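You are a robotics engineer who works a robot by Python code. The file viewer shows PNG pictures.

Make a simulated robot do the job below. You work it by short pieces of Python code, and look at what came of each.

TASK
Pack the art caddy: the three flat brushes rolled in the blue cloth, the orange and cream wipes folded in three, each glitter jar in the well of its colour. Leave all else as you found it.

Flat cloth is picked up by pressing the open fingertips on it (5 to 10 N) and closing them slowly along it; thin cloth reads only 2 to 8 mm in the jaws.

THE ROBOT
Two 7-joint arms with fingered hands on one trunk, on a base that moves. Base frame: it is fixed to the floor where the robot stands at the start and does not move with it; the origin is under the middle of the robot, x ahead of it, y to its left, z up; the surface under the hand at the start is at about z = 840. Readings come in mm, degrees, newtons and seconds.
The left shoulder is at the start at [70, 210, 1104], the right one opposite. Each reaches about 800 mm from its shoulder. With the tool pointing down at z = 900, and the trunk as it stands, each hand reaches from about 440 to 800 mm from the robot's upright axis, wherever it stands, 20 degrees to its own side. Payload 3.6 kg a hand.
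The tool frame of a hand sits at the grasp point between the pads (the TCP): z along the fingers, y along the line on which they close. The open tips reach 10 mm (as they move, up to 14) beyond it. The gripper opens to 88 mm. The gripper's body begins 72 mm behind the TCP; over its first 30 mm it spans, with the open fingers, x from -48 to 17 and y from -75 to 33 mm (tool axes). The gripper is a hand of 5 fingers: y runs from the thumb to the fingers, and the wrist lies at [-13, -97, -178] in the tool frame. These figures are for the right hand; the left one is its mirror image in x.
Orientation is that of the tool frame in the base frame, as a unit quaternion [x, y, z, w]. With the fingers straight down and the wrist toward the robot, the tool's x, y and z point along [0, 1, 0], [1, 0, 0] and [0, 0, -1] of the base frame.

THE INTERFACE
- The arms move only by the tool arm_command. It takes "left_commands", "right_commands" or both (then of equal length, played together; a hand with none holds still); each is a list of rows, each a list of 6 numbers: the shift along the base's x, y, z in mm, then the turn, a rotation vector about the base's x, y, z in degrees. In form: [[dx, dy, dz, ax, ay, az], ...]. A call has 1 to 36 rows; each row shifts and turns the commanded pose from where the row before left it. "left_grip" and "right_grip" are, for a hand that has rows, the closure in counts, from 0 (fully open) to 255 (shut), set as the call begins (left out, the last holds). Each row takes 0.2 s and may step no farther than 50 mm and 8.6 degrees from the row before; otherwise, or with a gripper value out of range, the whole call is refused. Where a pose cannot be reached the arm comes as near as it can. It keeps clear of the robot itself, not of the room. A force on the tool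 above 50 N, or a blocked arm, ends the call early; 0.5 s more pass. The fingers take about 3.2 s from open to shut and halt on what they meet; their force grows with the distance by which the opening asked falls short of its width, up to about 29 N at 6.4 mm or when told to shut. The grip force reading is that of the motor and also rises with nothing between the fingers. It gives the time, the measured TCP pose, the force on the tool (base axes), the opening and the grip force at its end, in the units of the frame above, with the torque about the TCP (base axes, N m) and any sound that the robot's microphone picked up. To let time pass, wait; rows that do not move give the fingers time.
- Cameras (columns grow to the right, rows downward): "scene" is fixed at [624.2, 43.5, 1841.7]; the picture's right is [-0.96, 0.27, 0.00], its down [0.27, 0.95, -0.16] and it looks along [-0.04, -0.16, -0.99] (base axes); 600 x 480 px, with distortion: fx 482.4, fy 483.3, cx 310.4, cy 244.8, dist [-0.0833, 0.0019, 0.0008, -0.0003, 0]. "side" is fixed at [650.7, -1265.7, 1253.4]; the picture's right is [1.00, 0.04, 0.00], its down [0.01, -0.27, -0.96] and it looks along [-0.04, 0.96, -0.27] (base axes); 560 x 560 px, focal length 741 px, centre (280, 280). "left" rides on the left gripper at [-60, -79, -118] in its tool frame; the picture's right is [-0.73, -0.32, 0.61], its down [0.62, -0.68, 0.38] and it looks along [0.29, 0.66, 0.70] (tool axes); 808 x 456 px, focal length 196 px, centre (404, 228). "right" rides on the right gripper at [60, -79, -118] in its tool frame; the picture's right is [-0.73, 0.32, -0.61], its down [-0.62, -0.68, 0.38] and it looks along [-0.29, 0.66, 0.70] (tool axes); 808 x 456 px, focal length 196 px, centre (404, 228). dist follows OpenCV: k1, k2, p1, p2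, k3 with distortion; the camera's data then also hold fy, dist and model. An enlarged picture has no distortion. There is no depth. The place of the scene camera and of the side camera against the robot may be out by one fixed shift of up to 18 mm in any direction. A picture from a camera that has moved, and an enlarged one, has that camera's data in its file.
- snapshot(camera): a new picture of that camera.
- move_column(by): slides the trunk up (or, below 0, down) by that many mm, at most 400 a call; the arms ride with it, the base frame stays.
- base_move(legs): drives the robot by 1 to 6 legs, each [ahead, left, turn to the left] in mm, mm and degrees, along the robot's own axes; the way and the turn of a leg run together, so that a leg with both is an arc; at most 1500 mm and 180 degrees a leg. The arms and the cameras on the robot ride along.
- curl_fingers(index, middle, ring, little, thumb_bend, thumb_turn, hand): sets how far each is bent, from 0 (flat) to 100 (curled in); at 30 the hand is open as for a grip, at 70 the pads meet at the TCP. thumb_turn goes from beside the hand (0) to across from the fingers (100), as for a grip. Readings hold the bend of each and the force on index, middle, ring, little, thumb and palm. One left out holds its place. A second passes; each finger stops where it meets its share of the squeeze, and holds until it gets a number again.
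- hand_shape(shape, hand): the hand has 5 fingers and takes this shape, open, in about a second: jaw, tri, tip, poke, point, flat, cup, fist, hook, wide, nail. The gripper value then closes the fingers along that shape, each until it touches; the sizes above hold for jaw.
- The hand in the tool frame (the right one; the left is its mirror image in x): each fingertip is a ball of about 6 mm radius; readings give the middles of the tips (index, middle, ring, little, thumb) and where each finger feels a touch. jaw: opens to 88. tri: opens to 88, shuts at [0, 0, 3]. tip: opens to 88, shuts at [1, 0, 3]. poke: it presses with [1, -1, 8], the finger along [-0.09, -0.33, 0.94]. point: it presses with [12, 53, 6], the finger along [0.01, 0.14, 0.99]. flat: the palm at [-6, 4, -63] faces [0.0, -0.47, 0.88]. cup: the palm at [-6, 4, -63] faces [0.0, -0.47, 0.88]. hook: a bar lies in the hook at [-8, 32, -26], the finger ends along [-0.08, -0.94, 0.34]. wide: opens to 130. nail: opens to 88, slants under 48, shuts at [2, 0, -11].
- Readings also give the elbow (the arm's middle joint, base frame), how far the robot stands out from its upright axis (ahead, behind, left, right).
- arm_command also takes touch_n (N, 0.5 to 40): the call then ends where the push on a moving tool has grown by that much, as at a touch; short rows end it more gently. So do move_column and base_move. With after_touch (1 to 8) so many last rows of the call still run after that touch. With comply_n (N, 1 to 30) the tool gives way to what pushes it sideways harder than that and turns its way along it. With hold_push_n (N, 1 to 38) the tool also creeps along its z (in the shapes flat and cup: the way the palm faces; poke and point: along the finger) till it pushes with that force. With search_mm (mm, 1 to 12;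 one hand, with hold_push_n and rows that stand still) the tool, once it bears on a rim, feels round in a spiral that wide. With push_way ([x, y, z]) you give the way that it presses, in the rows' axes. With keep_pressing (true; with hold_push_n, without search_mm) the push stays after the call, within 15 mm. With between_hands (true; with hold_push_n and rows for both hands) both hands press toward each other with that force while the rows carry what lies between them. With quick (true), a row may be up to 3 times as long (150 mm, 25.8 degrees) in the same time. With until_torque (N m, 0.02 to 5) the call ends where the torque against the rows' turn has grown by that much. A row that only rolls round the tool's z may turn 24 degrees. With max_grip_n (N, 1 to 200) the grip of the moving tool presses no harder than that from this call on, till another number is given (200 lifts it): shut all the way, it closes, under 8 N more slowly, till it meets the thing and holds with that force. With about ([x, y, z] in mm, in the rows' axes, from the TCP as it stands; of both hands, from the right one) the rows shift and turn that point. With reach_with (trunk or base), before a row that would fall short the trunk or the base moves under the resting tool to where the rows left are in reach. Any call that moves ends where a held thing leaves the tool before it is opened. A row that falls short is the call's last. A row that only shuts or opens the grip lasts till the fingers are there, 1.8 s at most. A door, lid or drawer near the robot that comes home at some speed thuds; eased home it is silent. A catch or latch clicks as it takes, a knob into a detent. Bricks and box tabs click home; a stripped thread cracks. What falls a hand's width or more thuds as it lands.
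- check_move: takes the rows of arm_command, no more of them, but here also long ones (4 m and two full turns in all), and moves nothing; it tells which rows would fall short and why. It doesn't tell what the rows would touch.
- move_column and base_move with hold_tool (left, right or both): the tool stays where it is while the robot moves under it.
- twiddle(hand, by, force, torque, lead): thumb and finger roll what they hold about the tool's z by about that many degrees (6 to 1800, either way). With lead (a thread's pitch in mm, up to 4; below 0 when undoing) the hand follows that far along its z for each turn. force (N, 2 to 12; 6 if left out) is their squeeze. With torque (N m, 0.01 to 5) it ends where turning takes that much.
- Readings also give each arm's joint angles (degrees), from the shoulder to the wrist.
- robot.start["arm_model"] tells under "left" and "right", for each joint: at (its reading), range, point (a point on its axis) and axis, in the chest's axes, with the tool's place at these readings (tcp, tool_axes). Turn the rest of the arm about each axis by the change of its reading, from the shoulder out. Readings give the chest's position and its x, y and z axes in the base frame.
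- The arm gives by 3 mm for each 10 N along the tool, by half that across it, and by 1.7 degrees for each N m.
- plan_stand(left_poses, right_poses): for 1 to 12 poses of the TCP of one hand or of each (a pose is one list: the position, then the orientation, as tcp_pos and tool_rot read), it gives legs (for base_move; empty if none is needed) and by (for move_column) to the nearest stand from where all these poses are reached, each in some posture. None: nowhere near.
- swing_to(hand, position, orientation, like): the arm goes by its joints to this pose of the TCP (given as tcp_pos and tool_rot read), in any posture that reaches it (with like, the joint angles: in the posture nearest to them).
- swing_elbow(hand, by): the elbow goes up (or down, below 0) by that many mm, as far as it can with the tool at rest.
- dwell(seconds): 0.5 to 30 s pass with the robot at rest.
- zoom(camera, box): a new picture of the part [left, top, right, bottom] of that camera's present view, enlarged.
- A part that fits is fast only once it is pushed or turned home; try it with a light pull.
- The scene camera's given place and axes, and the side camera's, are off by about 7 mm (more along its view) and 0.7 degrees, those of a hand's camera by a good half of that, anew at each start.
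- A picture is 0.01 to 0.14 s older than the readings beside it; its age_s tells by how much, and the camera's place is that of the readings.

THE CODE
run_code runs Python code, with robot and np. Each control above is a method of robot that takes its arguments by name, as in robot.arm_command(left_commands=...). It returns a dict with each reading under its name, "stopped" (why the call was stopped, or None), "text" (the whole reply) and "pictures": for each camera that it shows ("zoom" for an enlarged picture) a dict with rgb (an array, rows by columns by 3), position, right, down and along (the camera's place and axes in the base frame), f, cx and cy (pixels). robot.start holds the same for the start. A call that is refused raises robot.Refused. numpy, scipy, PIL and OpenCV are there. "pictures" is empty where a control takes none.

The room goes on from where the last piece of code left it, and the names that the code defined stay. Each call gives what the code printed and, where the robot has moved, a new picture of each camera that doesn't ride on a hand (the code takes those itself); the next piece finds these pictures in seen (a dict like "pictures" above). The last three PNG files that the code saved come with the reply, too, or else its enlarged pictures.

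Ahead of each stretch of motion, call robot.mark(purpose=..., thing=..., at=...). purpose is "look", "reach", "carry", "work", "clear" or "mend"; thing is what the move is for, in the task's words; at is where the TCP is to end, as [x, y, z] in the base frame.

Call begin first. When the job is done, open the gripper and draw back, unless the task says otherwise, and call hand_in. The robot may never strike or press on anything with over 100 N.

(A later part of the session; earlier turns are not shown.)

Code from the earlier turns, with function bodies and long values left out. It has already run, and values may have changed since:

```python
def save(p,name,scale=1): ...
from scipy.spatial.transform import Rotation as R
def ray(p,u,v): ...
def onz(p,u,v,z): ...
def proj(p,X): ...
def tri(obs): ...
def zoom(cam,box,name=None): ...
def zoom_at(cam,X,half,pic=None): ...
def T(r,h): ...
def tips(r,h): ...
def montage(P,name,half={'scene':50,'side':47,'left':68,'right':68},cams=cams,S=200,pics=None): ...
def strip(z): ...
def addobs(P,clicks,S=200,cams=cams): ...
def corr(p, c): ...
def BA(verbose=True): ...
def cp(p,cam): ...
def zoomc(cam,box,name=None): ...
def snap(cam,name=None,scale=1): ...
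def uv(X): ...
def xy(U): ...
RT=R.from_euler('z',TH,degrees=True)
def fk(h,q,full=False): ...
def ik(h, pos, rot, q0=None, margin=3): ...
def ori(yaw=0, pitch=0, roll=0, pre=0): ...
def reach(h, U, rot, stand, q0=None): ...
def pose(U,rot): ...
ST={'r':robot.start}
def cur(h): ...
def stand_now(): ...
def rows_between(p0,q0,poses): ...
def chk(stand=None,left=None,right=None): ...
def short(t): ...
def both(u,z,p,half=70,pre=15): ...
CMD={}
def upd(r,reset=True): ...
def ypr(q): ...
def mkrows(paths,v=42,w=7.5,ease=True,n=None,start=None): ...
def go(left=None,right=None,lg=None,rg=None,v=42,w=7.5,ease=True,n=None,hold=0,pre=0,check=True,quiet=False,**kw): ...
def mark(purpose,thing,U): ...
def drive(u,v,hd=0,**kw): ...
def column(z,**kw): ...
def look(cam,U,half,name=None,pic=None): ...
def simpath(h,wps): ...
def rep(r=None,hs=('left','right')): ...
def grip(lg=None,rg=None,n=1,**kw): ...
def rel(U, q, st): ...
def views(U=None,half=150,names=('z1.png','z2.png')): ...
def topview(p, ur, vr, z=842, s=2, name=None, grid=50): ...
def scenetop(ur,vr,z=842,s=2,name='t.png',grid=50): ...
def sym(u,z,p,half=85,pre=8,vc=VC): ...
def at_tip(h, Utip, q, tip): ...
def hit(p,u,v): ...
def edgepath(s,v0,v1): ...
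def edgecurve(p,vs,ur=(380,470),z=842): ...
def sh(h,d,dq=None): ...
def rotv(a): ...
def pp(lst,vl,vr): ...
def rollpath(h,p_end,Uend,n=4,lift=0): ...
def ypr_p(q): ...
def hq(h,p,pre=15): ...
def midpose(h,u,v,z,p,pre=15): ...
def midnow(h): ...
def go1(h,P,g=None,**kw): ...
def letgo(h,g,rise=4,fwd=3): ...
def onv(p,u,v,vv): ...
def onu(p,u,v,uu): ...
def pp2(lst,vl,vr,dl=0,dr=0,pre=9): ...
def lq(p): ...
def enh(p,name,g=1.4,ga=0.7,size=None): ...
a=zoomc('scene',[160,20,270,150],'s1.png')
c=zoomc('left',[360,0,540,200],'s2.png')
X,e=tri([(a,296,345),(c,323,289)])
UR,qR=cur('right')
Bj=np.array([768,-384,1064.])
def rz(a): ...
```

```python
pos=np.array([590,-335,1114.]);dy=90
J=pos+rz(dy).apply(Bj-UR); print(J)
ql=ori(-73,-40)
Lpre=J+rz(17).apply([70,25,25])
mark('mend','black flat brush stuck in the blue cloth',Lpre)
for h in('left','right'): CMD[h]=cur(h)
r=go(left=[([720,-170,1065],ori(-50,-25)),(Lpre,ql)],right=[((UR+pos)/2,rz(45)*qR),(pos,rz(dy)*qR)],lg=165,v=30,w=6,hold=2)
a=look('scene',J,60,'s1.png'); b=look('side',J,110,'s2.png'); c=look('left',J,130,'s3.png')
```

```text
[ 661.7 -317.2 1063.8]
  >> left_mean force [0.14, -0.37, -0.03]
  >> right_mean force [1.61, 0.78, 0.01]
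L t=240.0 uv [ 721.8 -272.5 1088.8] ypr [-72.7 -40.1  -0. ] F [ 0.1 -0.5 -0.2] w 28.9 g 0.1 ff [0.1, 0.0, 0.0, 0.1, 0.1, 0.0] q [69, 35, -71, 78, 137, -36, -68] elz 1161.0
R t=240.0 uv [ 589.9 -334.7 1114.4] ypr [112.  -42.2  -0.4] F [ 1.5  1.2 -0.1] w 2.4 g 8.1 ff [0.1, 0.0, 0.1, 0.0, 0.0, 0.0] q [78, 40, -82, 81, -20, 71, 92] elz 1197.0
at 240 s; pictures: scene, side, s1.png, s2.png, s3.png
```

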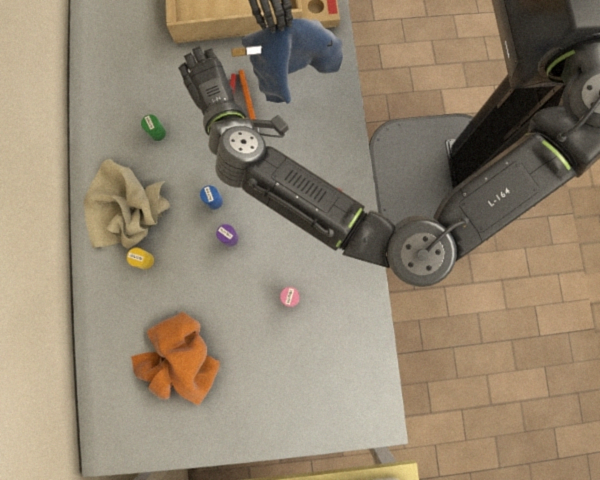

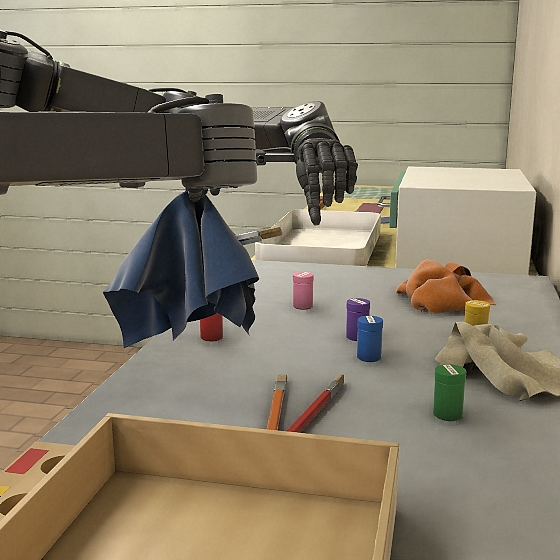

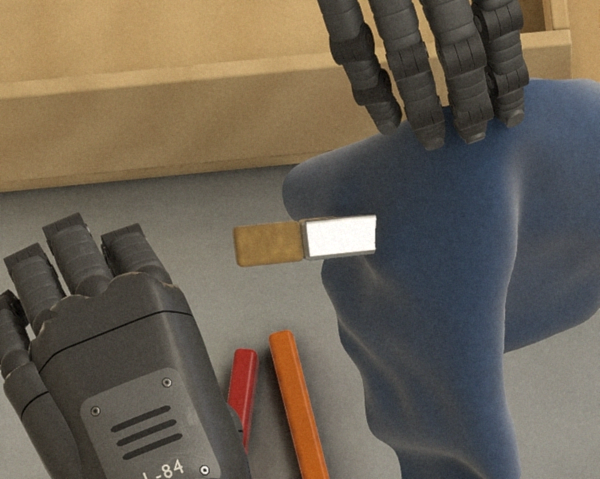

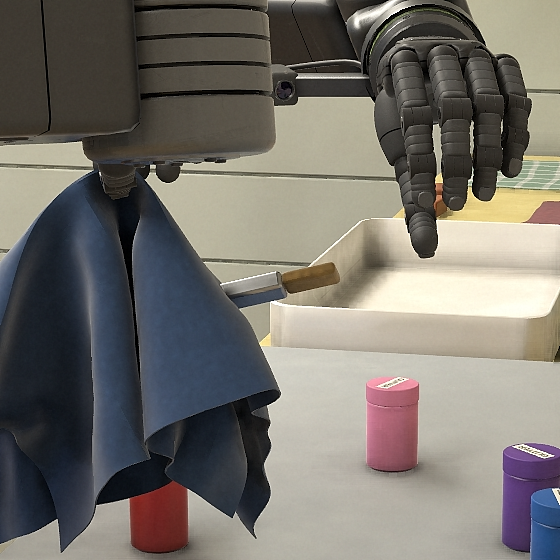

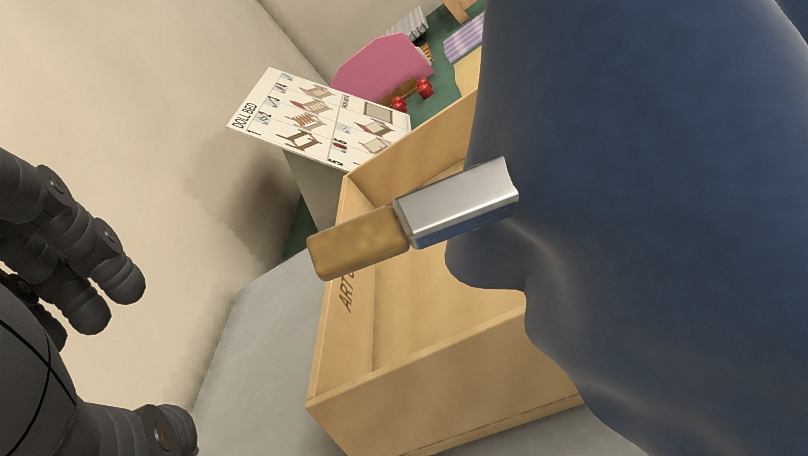

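```python
P={}
for n,(pa,pb,pc) in dict(tip=((235,246),(336,273),(313,259)),joint=((303,240),(283,285),(403,225)),pierce=((376,234),(228,297),(512,183))).items():
    X,e=tri([(a,*pa),(b,*pb),(c,*pc)]); P[n]=uv(X); print(n,P[n],np.round(e,1))
d=P['tip']-P['pierce'];d/=np.linalg.norm(d);print(d,np.degrees(np.arctan2(d[1],d[0])),np.degrees(np.arcsin(d[2])))
# ferrule corners at the joint: far/upper & near/lower edges of the wide face
for n,(pa,pb,pc) in dict(e1=((304,220),(277,271),(396,200)),e2=((307,256),(281,283),(411,236))).items():
    X,e=tri([(a,*pa),(b,*pb),(c,*pc)]); print(n,uv(X),np.round(e,1))
```

```text
tip [ 687.  -317.3 1069.3] [0.4 0.4 0.7]
joint [ 662.8 -320.7 1063.4] [0.4 0.7 0.6]
pierce [ 636.9 -323.7 1057.4] [1.1 1.5 0.7]
[1.  0.1 0.2] 7.268397477884545 13.297685000907654
e1 [ 661. -324. 1070.] [0.1 0.5 0.4]
e2 [ 661.3 -314.5 1062.7] [0.4 0.4 0.2]
at 240 s; pictures: none, as the robot has not moved
```

```python
def qframe(x,y):
    x=np.array(x,float);x/=np.linalg.norm(x);y=np.array(y,float);y-=x*(x@y);y/=np.linalg.norm(y);z=np.cross(x,y)
    return RT*R.from_matrix(np.stack([x,y,z],1))
print(ypr(qframe([0,1,0],[1,0,0])))
qb=qframe(d,[0,-.79,.61]); print(ypr(qb))
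G=at_tip('left',P['joint']-5*d,qb,[0,0,2.5])
pre=(G[0]+30*d-uv(qb.apply([0,0,8])),qb)
print(G[0],short(chk(left=[pre,G,(G[0]+90*d,qb)])))
mark('mend','black flat brush: grip its ferrule',G[0])
r=go(left=[pre,G],v=18,w=5,hold=1)
c=look('left',P['joint'],110,'s1.png'); b=look('side',P['joint'],70,'s2.png')
```

```text
[-0.  0.  0.]
[-93.  -37.   16.7]
[ 657.4 -319.8 1064.2] every row is in reach
L t=241.9 uv [ 657.9 -319.  1064.8] ypr [-93.3 -37.3  17.2] F [ 0.6 -0.1  0.5] w 28.9 g 0.1 ff [0.1, 0.0, 0.0, 0.1, 0.0, 0.0] q [66, 36, -74, 91, 130, -31, -76] elz 1147.0
at 242 s; pictures: scene, side, s1.png, s2.png
```

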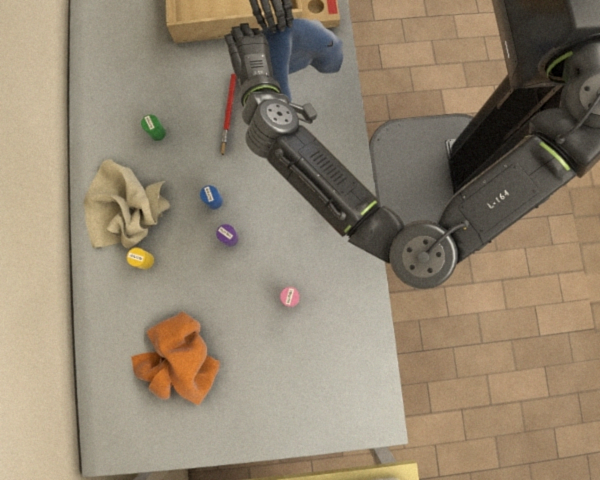

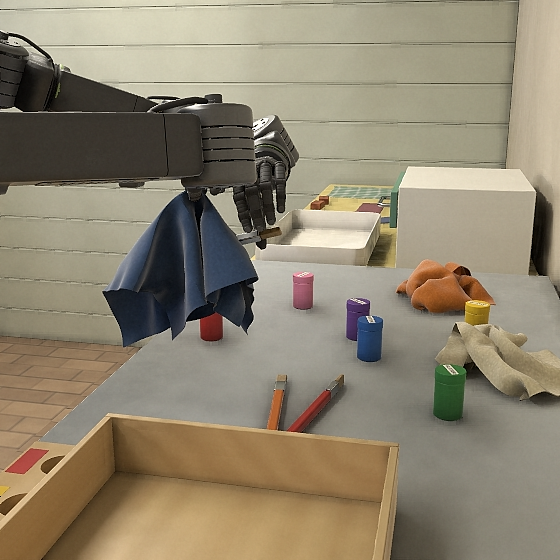

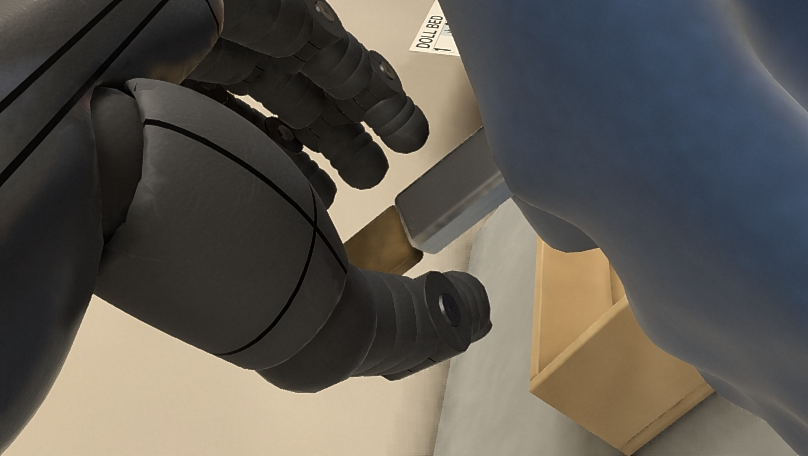

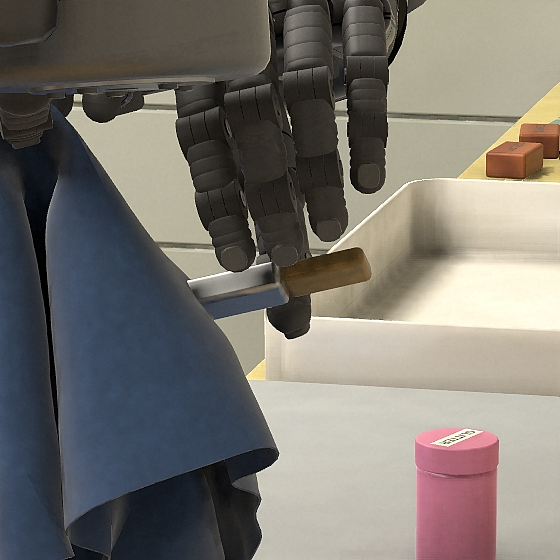

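```python
grip(lg=255,n=4,max_grip_n=12)
c=look('left',P['joint'],110,'s1.png')
mark('mend','black flat brush: draw it out of the blue cloth',CMD['left'][0]+50*d)
r=go(left=[sh('left',50*d)],v=12,hold=1)
c=look('left',cur('left')[0]-40*d,170,'s2.png'); b=look('side',P['joint'],120,'s3.png');rep()
```

```text
>> left_mean force [0.56, -0.2, 0.4]
  >> left_touch [[-5.6, 8.4, 4.0], [8.3, 5.1, 4.2], [22.8, 3.1, 1.2], None, [-0.8, -7.4, 3.2]]
  >> right_mean force [1.65, 0.63, -0.09]
L t=243.9 uv [ 657.8 -319.1 1064.6] ypr [-93.3 -37.2  17. ] F [ 0.8 -0.1  0.5] w 6.5 g 11.5 ff [6.9, 3.8, 1.5, 0.0, 12.3, 0.1] q [66, 36, -74, 91, 130, -31, -76] elz 1146.0
  >> left_touch [[-6.2, 7.8, 2.2], [9.6, 6.4, 4.4], [21.6, 4.9, 5.1], None, [-0.7, -6.7, 3.4]]
L t=246.1 uv [ 704.5 -313.4 1076. ] ypr [-93.4 -37.4  16.9] F [-3.9 -0.8  0.6] w 6.5 g 12.4 ff [6.7, 4.9, 2.6, 0.0, 11.8, 0.0] q [67, 30, -69, 78, 132, -40, -80] elz 1148.0
L t=246.1 uv [ 704.5 -313.4 1076. ] ypr [-93.4 -37.4  16.9] F [-3.9 -0.8  0.6] w 6.5 g 12.4 ff [6.7, 4.9, 2.6, 0.0, 11.8, 0.0] q [67, 30, -69, 78, 132, -40, -80] elz 1148.0
R t=246.1 uv [ 590.  -334.7 1114.3] ypr [112.  -42.2  -0.4] F [ 5.1  1.3 -1.6] w 2.4 g 8.6 ff [0.0, 0.0, 0.1, 0.0, 0.1, 0.1] q [78, 40, -82, 81, -20, 71, 92] elz 1197.0
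at 247 s; pictures: scene, side, s1.png, s2.png, s3.png
```

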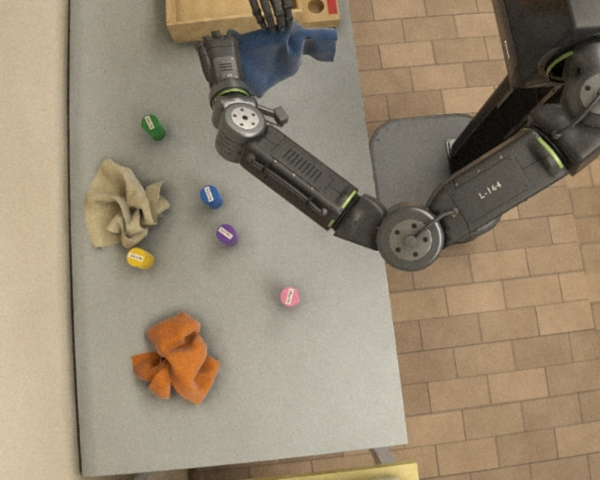

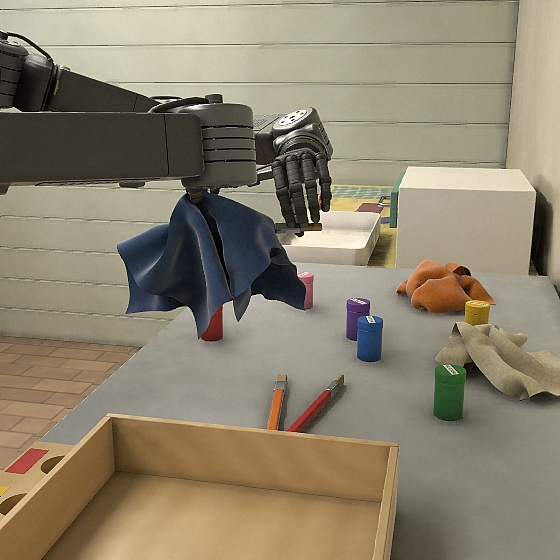

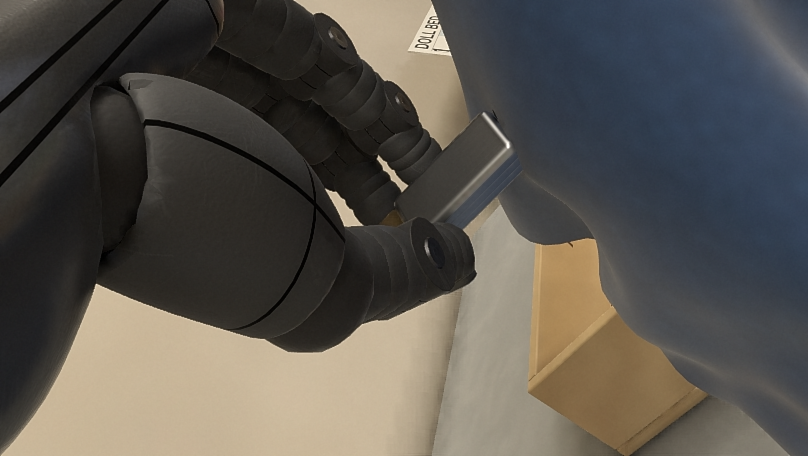

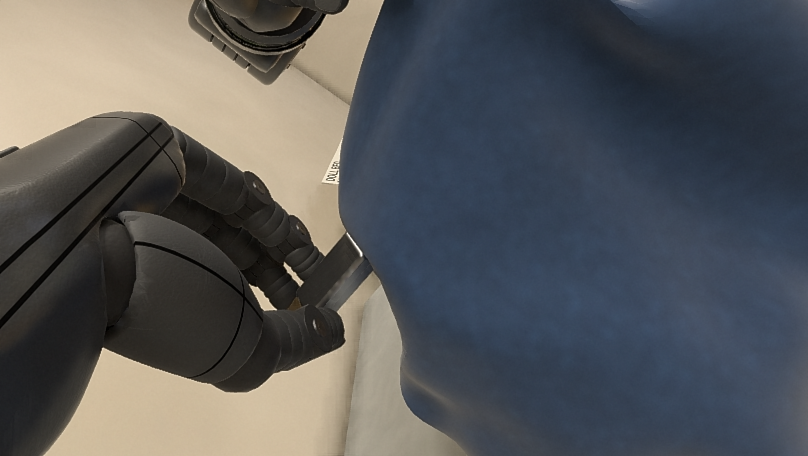

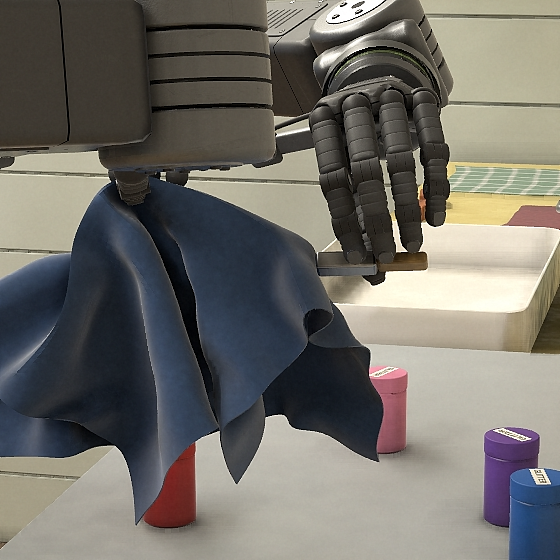

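```python
grip(lg=255,rg=255,n=2,max_grip_n=22)
r=go(left=[sh('left',16*d)],v=3,ease=False,hold=1,touch_n=7)
c=look('left',cur('left')[0]-40*d,170,'s2.png'); b=look('side',P['joint'],120,'s3.png');rep()
```

```text
>> left_mean force [-2.1, -0.29, 0.15]
  >> left_touch [[-1.1, 7.9, 2.9], [9.1, 5.2, 2.9], [22.0, 2.1, 5.4], None, [1.6, -6.9, 2.5]]
  >> right_mean force [3.72, 0.73, -0.64]
L t=251.9 uv [ 705.1 -313.3 1076.2] ypr [-93.3 -37.4  17. ] F [-2.1 -0.5  0.2] w 6.1 g 21.6 ff [11.9, 7.6, 2.8, 0.1, 19.8, 0.1] q [67, 30, -69, 78, 132, -40, -80] elz 1148.0
R t=251.9 uv [ 589.6 -334.6 1114.4] ypr [112.  -42.2  -0.4] F [ 3.9  1.2 -0.7] w 0.0 g 23.0 ff [0.0, 0.0, 0.0, 0.0, 0.0, 0.0] q [78, 40, -82, 81, -20, 71, 92] elz 1197.0
STOPPED: stopped in row 7 (left hand): the force on the tool changed by as much as was asked; the commanded pose now lies on the row's line, as far along as the tool got
  >> left_touch [[-4.9, 8.5, 3.5], [10.3, 6.2, 3.3], [24.2, 3.9, 5.0], None, [1.1, -6.6, 3.0]]
L t=254.4 uv [ 717.  -312.3 1079.5] ypr [-93.6 -37.3  16.9] F [-4.7 -0.4  1.2] w 5.4 g 22.3 ff [11.8, 8.5, 3.7, 0.1, 21.6, 0.1] q [68, 28, -68, 73, 132, -43, -82] elz 1149.0
L t=254.4 uv [ 717.  -312.3 1079.5] ypr [-93.6 -37.3  16.9] F [-4.7 -0.4  1.2] w 5.4 g 22.3 ff [11.8, 8.5, 3.7, 0.1, 21.6, 0.1] q [68, 28, -68, 73, 132, -43, -82] elz 1149.0
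R t=254.4 uv [ 591.4 -334.7 1114.3] ypr [112.1 -42.2  -0.5] F [ 6.   1.6 -1. ] w 0.0 g 22.1 ff [0.0, 0.0, 0.0, 0.1, 0.1, 0.0] q [78, 40, -82, 80, -20, 71, 92] elz 1197.0
at 255 s; pictures: scene, side, s2.png, s3.png
```

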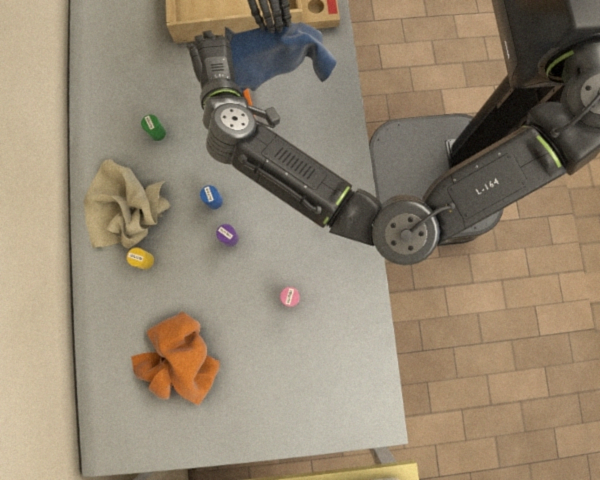

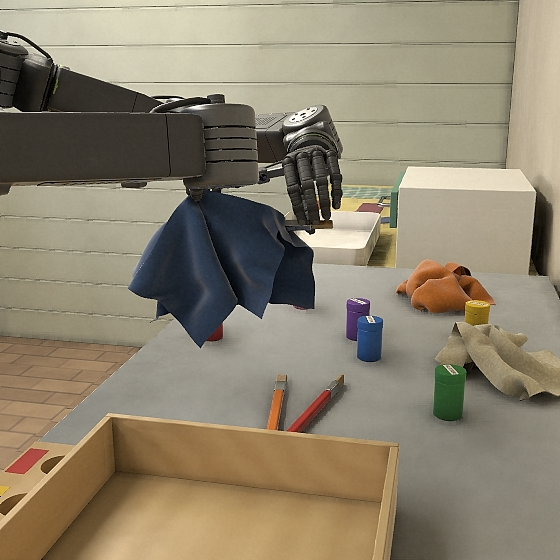

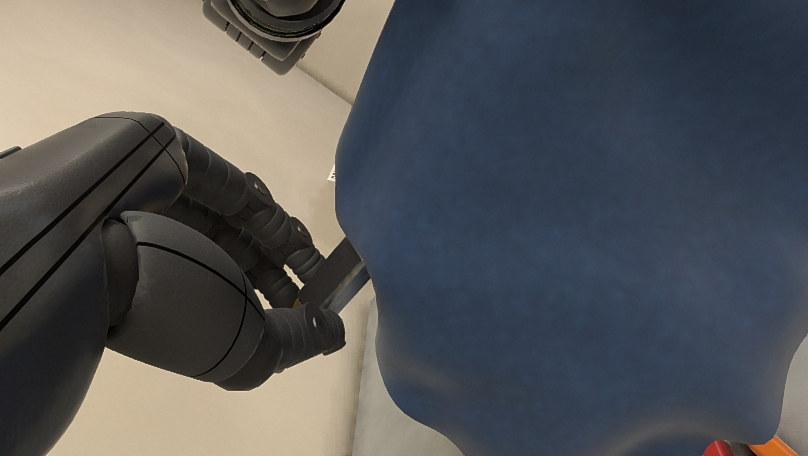

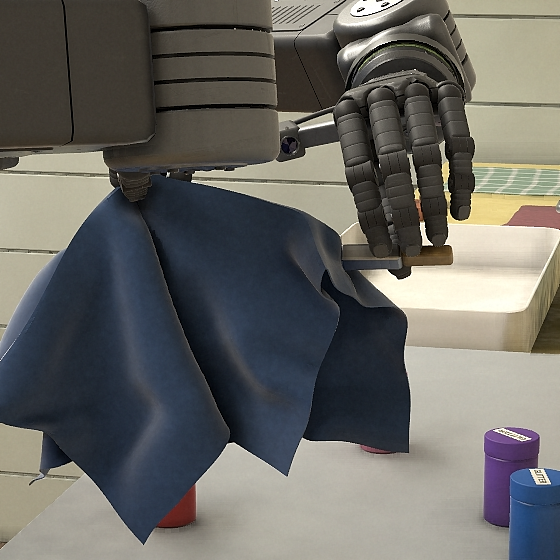

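```python
b=look('side',[700,-250,846],45,'s1.png'); c=snap('right','s2.png'); a=look('scene',[640,-320,1060],80,'s3.png')
```

```text
at 256 s; pictures: s1.png, s2.png, s3.png
```

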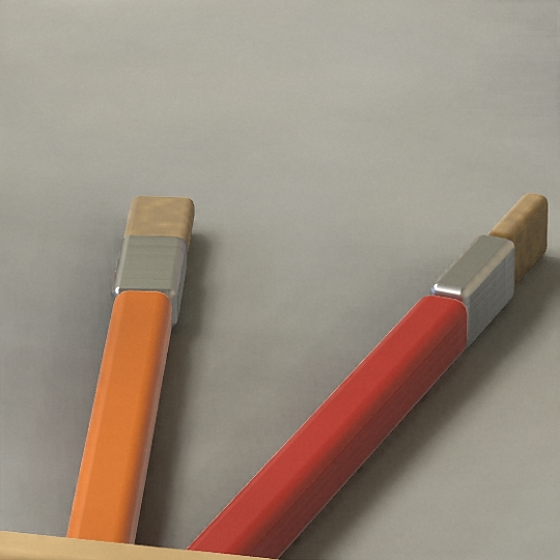

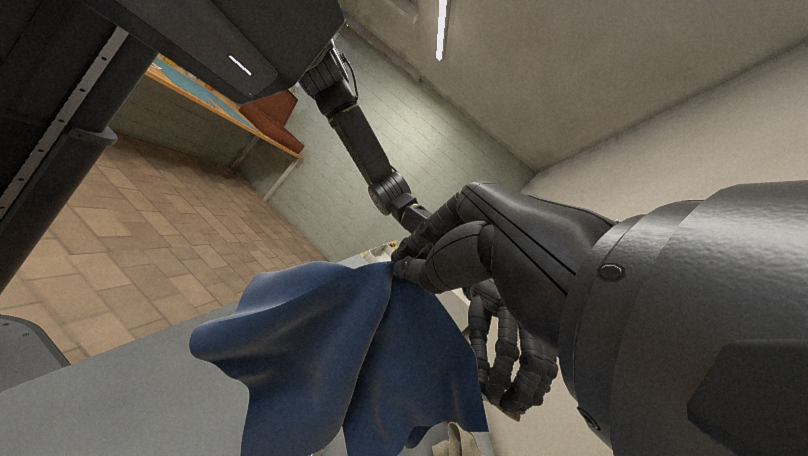

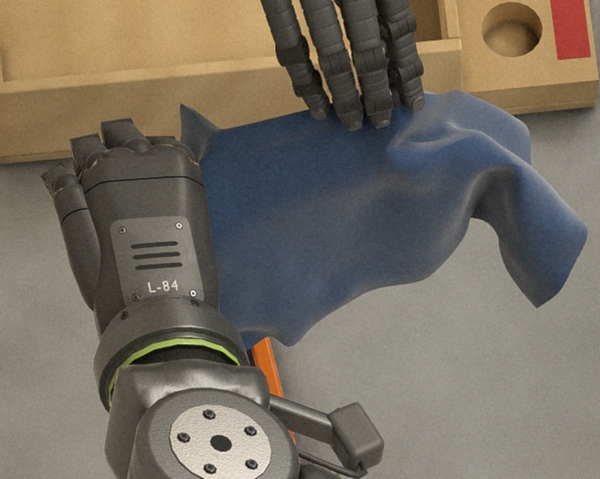

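```python
d2=np.array([1,0.05,-0.1]);d2/=np.linalg.norm(d2)
r=go(left=[sh('left',14*d2)],right=[sh('right',-14*d2)],v=3,ease=False,hold=2,touch_n=15)
c=look('left',cur('left')[0]-40*d,170,'s2.png'); b=look('side',P['joint'],120,'s3.png')
```

```text
>> left_mean force [-3.21, 0.2, 0.28]
  >> left_touch [[-1.9, 11.0, 4.0], [9.4, 5.2, 2.8], None, None, [-5.7, -1.8, 2.1]]
  >> right_mean force [5.06, 0.3, -0.55]
L t=257.5 uv [ 732.5 -311.  1077.5] ypr [-93.5 -37.4  16.8] F [-3.1 -0.6  0.5] w 5.1 g 22.4 ff [15.1, 5.8, 0.1, 0.0, 21.6, 0.1] q [68, 25, -66, 67, 132, -46, -84] elz 1150.0
R t=257.5 uv [ 577.  -334.9 1115.8] ypr [112.  -42.2  -0.4] F [ 4.5  1.3 -0.6] w 0.0 g 21.8 ff [0.0, 0.0, 0.1, 0.1, 0.0, 0.0] q [77, 42, -82, 85, -21, 69, 92] elz 1197.0
at 258 s; pictures: scene, side, s2.png, s3.png
```

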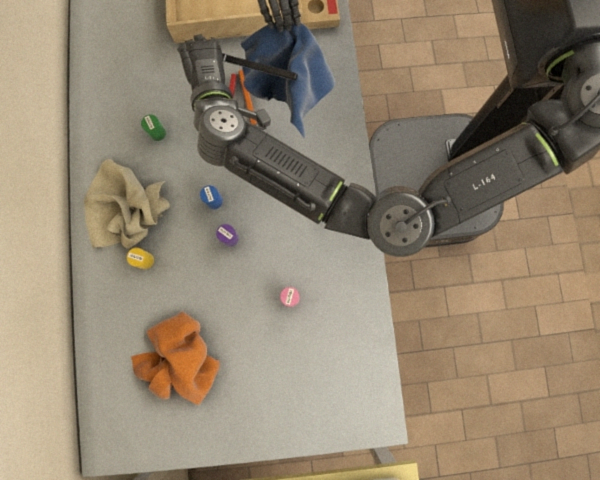

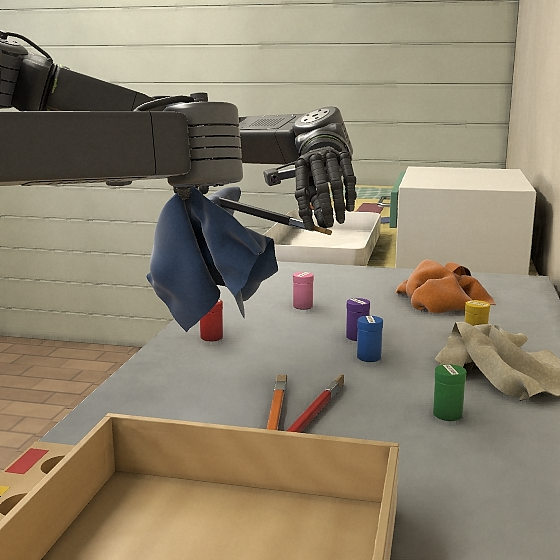

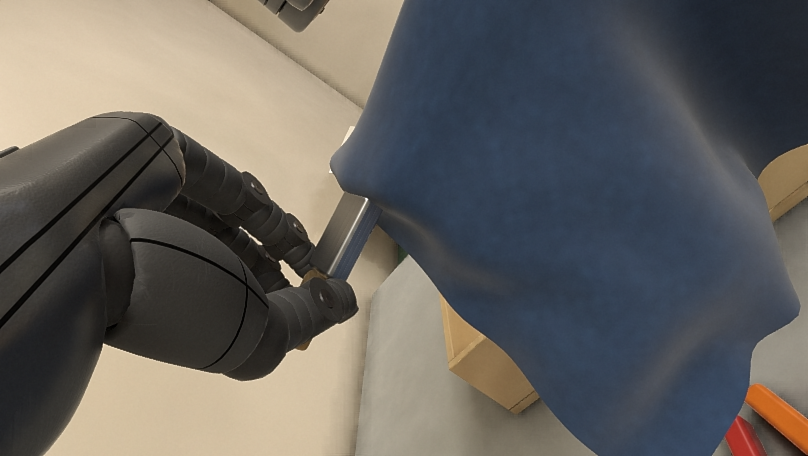

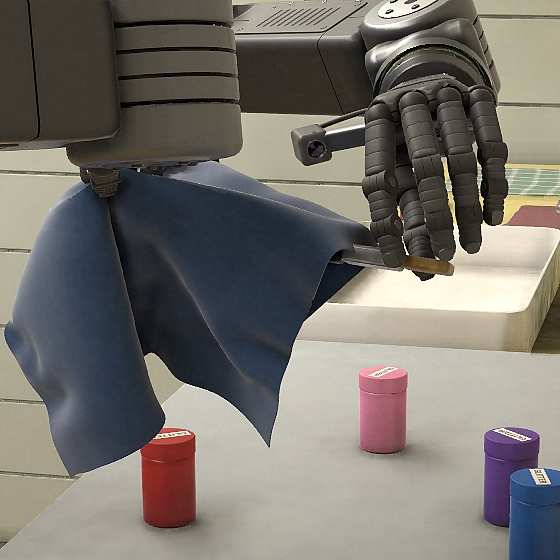

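```python
a=look('scene',[640,-300,1090],80,'s1.png'); b=look('side',[650,-310,1060],120,'s2.png'); c=snap('left','s3.png')
r=upd(robot.dwell(seconds=0.5),False);rep(r)
```

```text
>> left_mean force [-0.24, -0.46, 0.07]
  >> right_mean force [2.0, 0.47, 0.03]
L t=264.2 uv [ 733.  -311.1 1077.5] ypr [-93.5 -37.4  16.8] F [ 0.1 -0.4 -0.1] w 0.0 g 3.1 ff [0.0, 0.0, 0.0, 0.0, 0.0, 0.1] q [68, 25, -66, 67, 132, -46, -84] elz 1150.0
R t=264.2 uv [ 576.4 -334.9 1115.7] ypr [112.  -42.2  -0.4] F [2.  0.8 0.2] w 0.0 g 22.3 ff [0.0, 0.0, 0.0, 0.0, 0.0, 0.1] q [77, 42, -82, 85, -21, 69, 92] elz 1197.0
at 264 s; pictures: scene, side, s1.png, s2.png, s3.png
```

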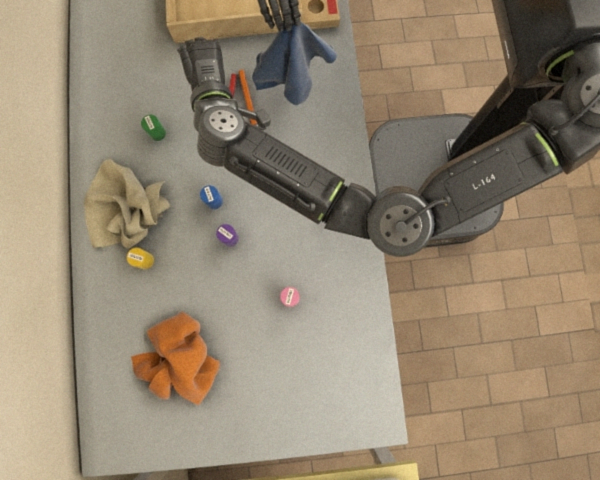

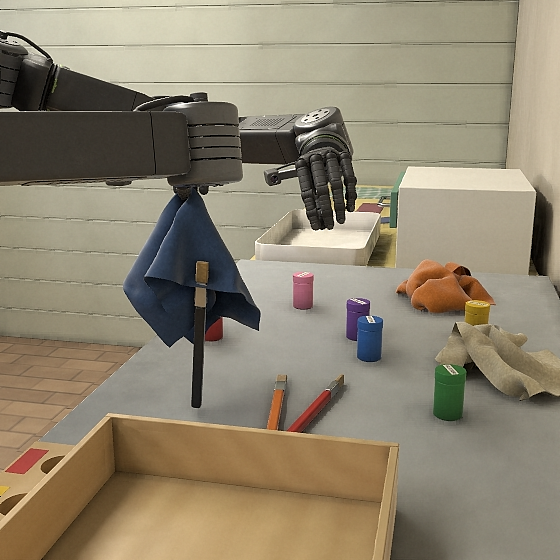

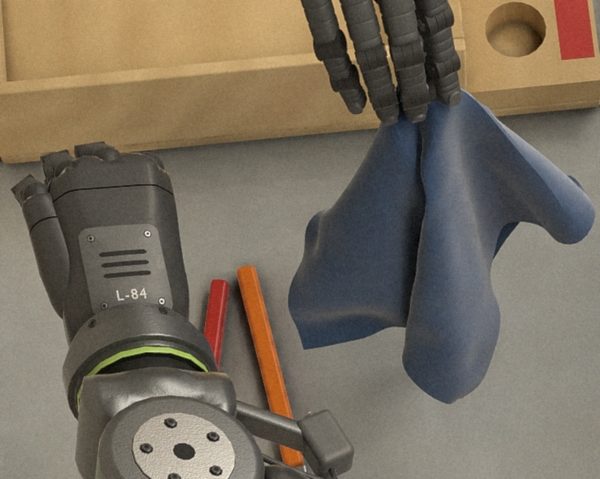

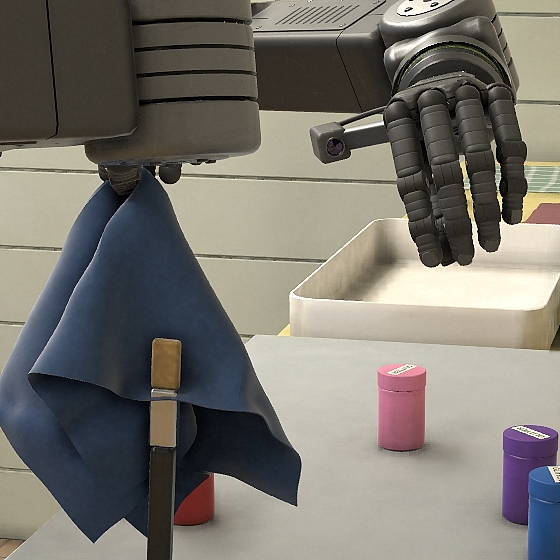

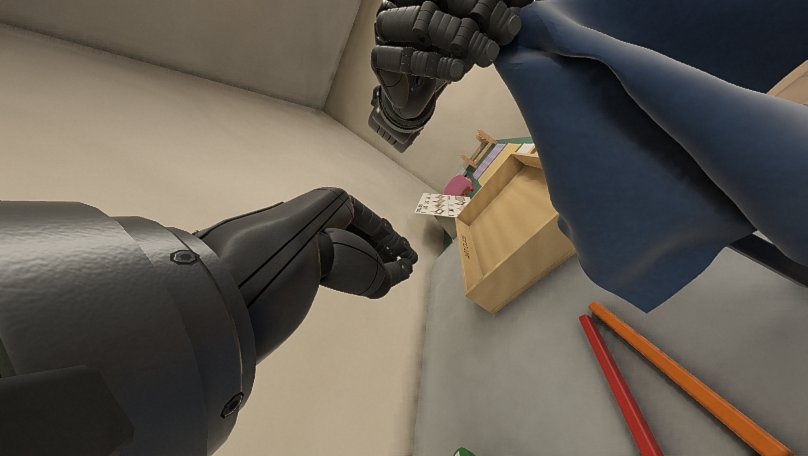

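```python
b=zoomc('side',[120,240,300,420],'s1.png'); c=snap('right','s2.png'); l=zoomc('left',[628,170,808,340],'s3.png')
```

```text
at 266 s; pictures: s1.png, s2.png, s3.png
```

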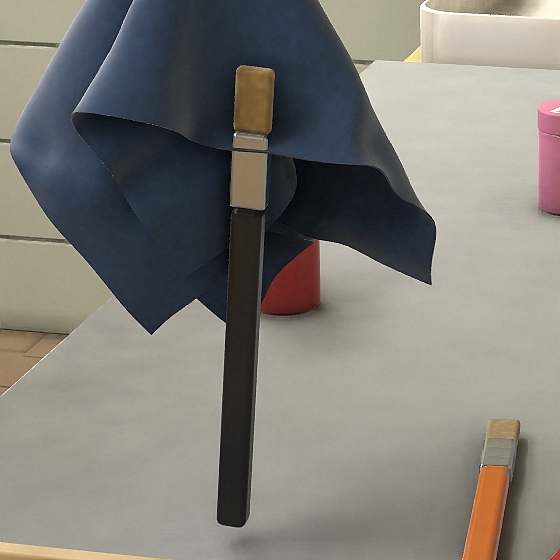

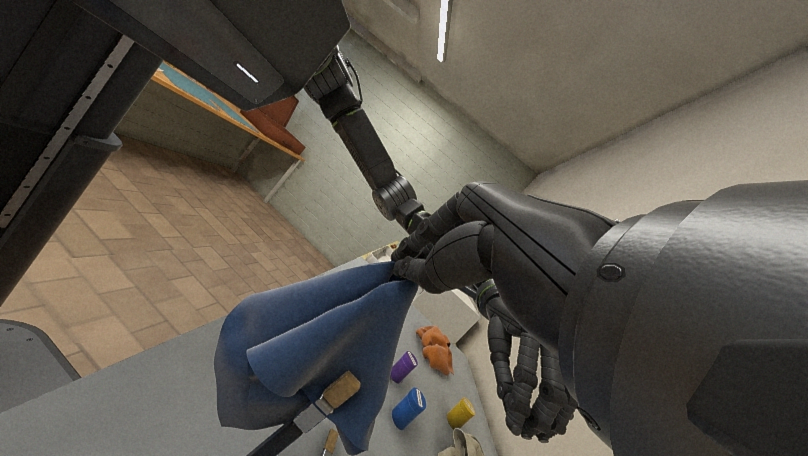

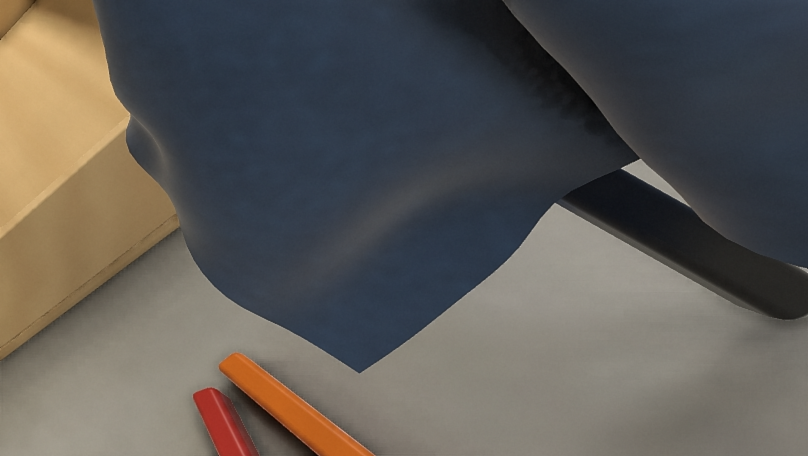

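```python
P={}
for n,obs in dict(tip=[(b,255,68),(c,353,379)],joint=[(b,252,133),(c,327,401)],end=[(b,232,522),(l,795,297)],f1=[(b,233,137),(c,319,399)],f2=[(b,268,139),(c,331,411)]).items():
    X,e=tri(obs); P[n]=uv(X); print(n,P[n],np.round(e,1))
UR,qR=cur('right')
def qside(az,tilt=0):
    z=np.array([np.cos(np.radians(az)),np.sin(np.radians(az)),0]);x=np.array([0,0,-1.]);y=np.cross(z,x)
    return qframe(x,y)
for dpos in ([30,30,90],[60,50,110]):
    Gp=P['end']+(P['joint']-P['end'])*0.33+dpos
    print(Gp,short(chk(right=[(UR+dpos,qR)])))
    for az in (-60,-75,-90):
        q=qside(az); zz=uv(q.apply([0,0,1]))
        print(az,ypr(q),short(chk(left=[([690,-230,1040],R.from_rotvec((q*cur('left')[1].inv()).as_rotvec()/2)*cur('left')[1]),(Gp-70*zz,q),(Gp,q)])))
```

```text
tip [ 602.6 -355.  1036.5] [1.4 1.4]
joint [ 600.4 -355.4 1011.6] [1.9 1.9]
end [ 583.9 -345.   850.4] [1.3 1.3]
f1 [ 594.5 -358.5 1011. ] [1.3 1.3]
f2 [ 606.8 -356.5 1009.9] [2. 2.]
[ 619.4 -318.5  993.6] every row is in reach
-60 [ 30.   0. -90.] every row is in reach
-75 [ 15.   0. -90.] every row is in reach
-90 [  0.   0. -90.] every row is in reach
[ 649.4 -298.5 1013.6] every row is in reach
-60 [ 30.   0. -90.] every row is in reach
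-75 [ 15.   0. -90.] every row is in reach
-90 [  0.   0. -90.] every row is in reach
at 266 s; pictures: scene, side
```

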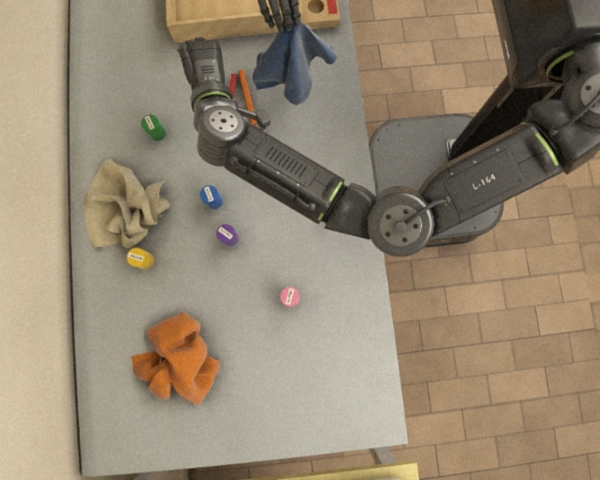

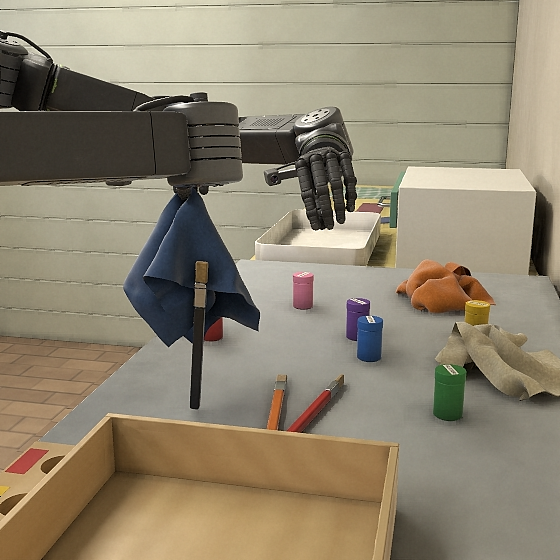

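```python
dpos=np.array([25,15,85.]); q=qside(-80); zz=uv(q.apply([0,0,1]))
Gp=P['end']+(P['joint']-P['end'])*0.36+dpos; print(Gp)
pre=Gp-75*zz
mark('mend','black flat brush hanging in the blue cloth: grip its handle',pre)
qm=R.from_rotvec((q*cur('left')[1].inv()).as_rotvec()*0.6)*cur('left')[1]
r=go(left=[([690,-235,1005],qm),(pre,q)],right=[(UR+dpos*0.7,qR),(UR+dpos,qR)],lg=120,v=30,w=7,hold=3)
b=look('side',Gp+[0,0,30],110,'s1.png'); l=look('left',Gp,170,'s2.png'); c=snap('right','s3.png')
```

```text
[ 614.9 -333.8  993.4]
  >> left_mean force [-2.23, -1.14, 2.03]
  >> right_mean force [1.38, 0.58, -0.4]
L t=270.7 uv [ 602.8 -259.   992.5] ypr [  9.9   0.  -89.9] F [-2.1 -1.5  2.1] w 46.9 g 0.1 ff [0.1, 0.0, 0.0, 0.1, 0.0, 0.0] q [12, 38, -43, 108, 141, 2, -15] elz 1003.0
R t=270.7 uv [ 601.9 -319.1 1200.6] ypr [112.2 -42.   -0.4] F [ 1.   0.8 -0.2] w 0.0 g 22.4 ff [0.0, 0.0, 0.0, 0.0, 0.1, 0.1] q [86, 36, -80, 78, -19, 73, 101] elz 1236.1
at 271 s; pictures: scene, side, s1.png, s2.png, s3.png
```

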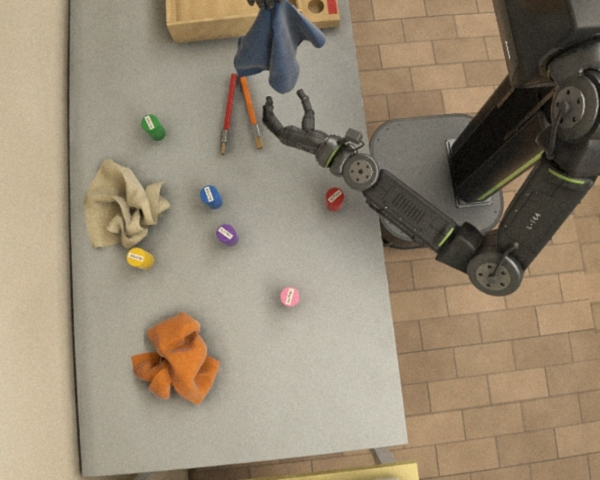

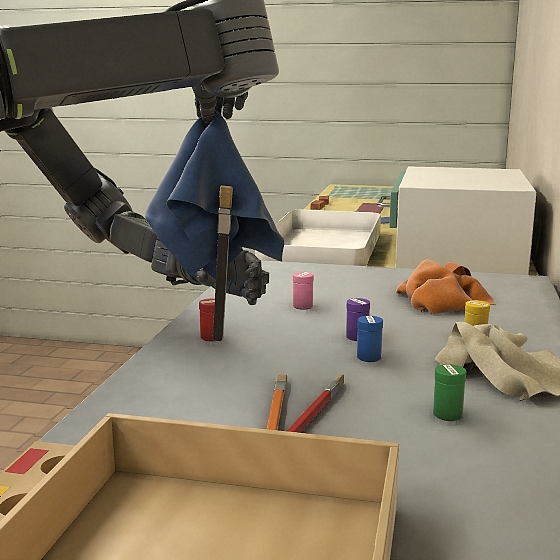

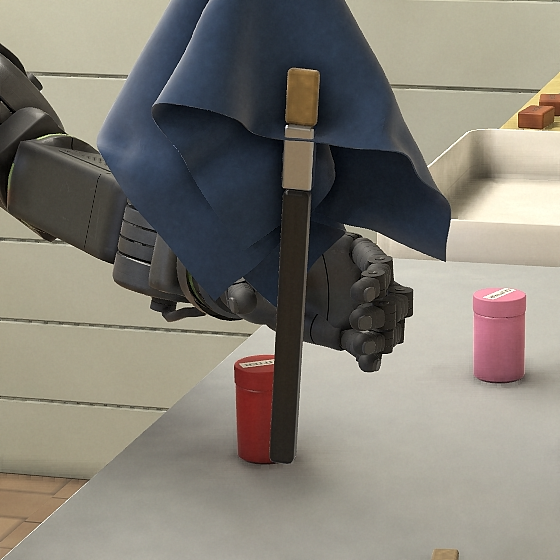

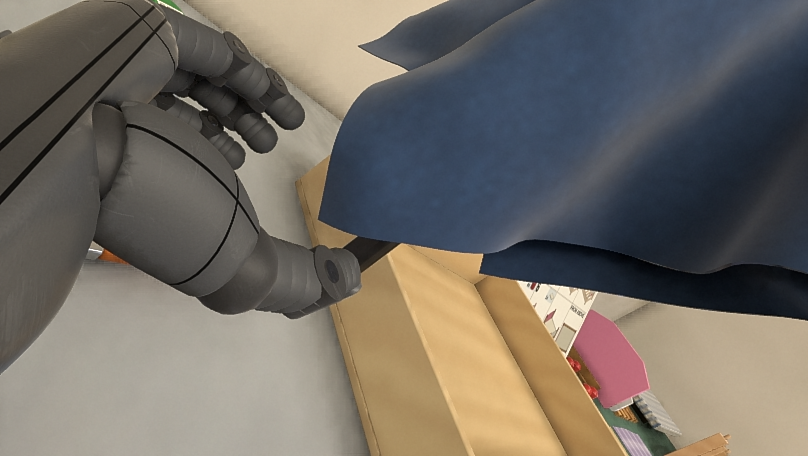

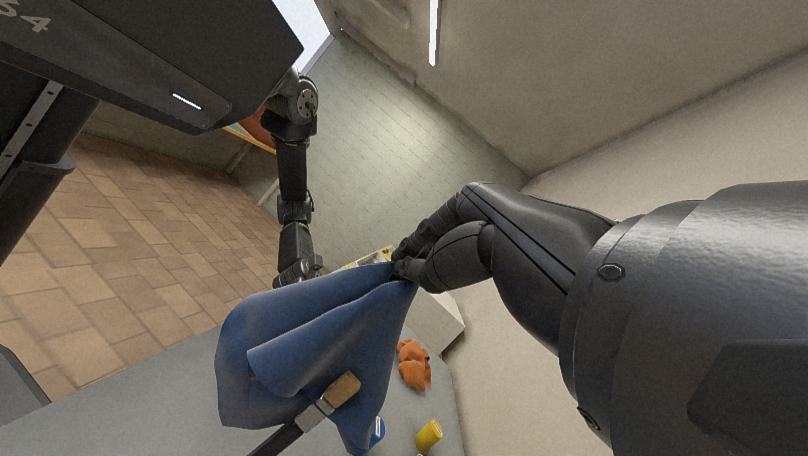

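```python
E=P['end']+dpos;Jn=P['joint']+dpos
for f in (0,0.15,0.28,0.4): print(f,proj(b,xy(E+(Jn-E)*f)),proj(l,xy(E+(Jn-E)*f)))
Gb=E+(Jn-E)*0.29
ax=(E-Jn)/np.linalg.norm(E-Jn)
q2=qframe(ax,[np.cos(np.radians(10)),np.sin(np.radians(10)),0])
G=at_tip('left',Gb,q2,[0,0,2.5]); print(G[0],ypr(q2))
mark('mend','black flat brush: grip its handle',G[0])
r=go(left=[(G[0]-45*zz,q2),G],lg=140,v=22,hold=1)
b=look('side',Gp+[0,0,30],110,'s1.png'); l=look('left',Gb,130,'s2.png')
```

```text
0 [275.2 459.2] [306.1 305.2]
0.15 [278.  412.1] [346.2 274.8]
0.28 [280.4 370.5] [382.3 247.4]
0.4 [282.8 331.5] [416.9 221.2]
[ 613.3 -330.6  982.4] [ 10.4   5.1 -85.3]
L t=272.2 uv [ 614.5 -330.4  982.2] ypr [ 10.5   5.3 -85.3] F [-1.4 -0.5  1.6] w 39.8 g 0.0 ff [0.0, 0.1, 0.1, 0.1, 0.0, 0.0] q [33, 35, -68, 106, 146, 20, -10] elz 1029.0
at 272 s; pictures: scene, side, s1.png, s2.png
```

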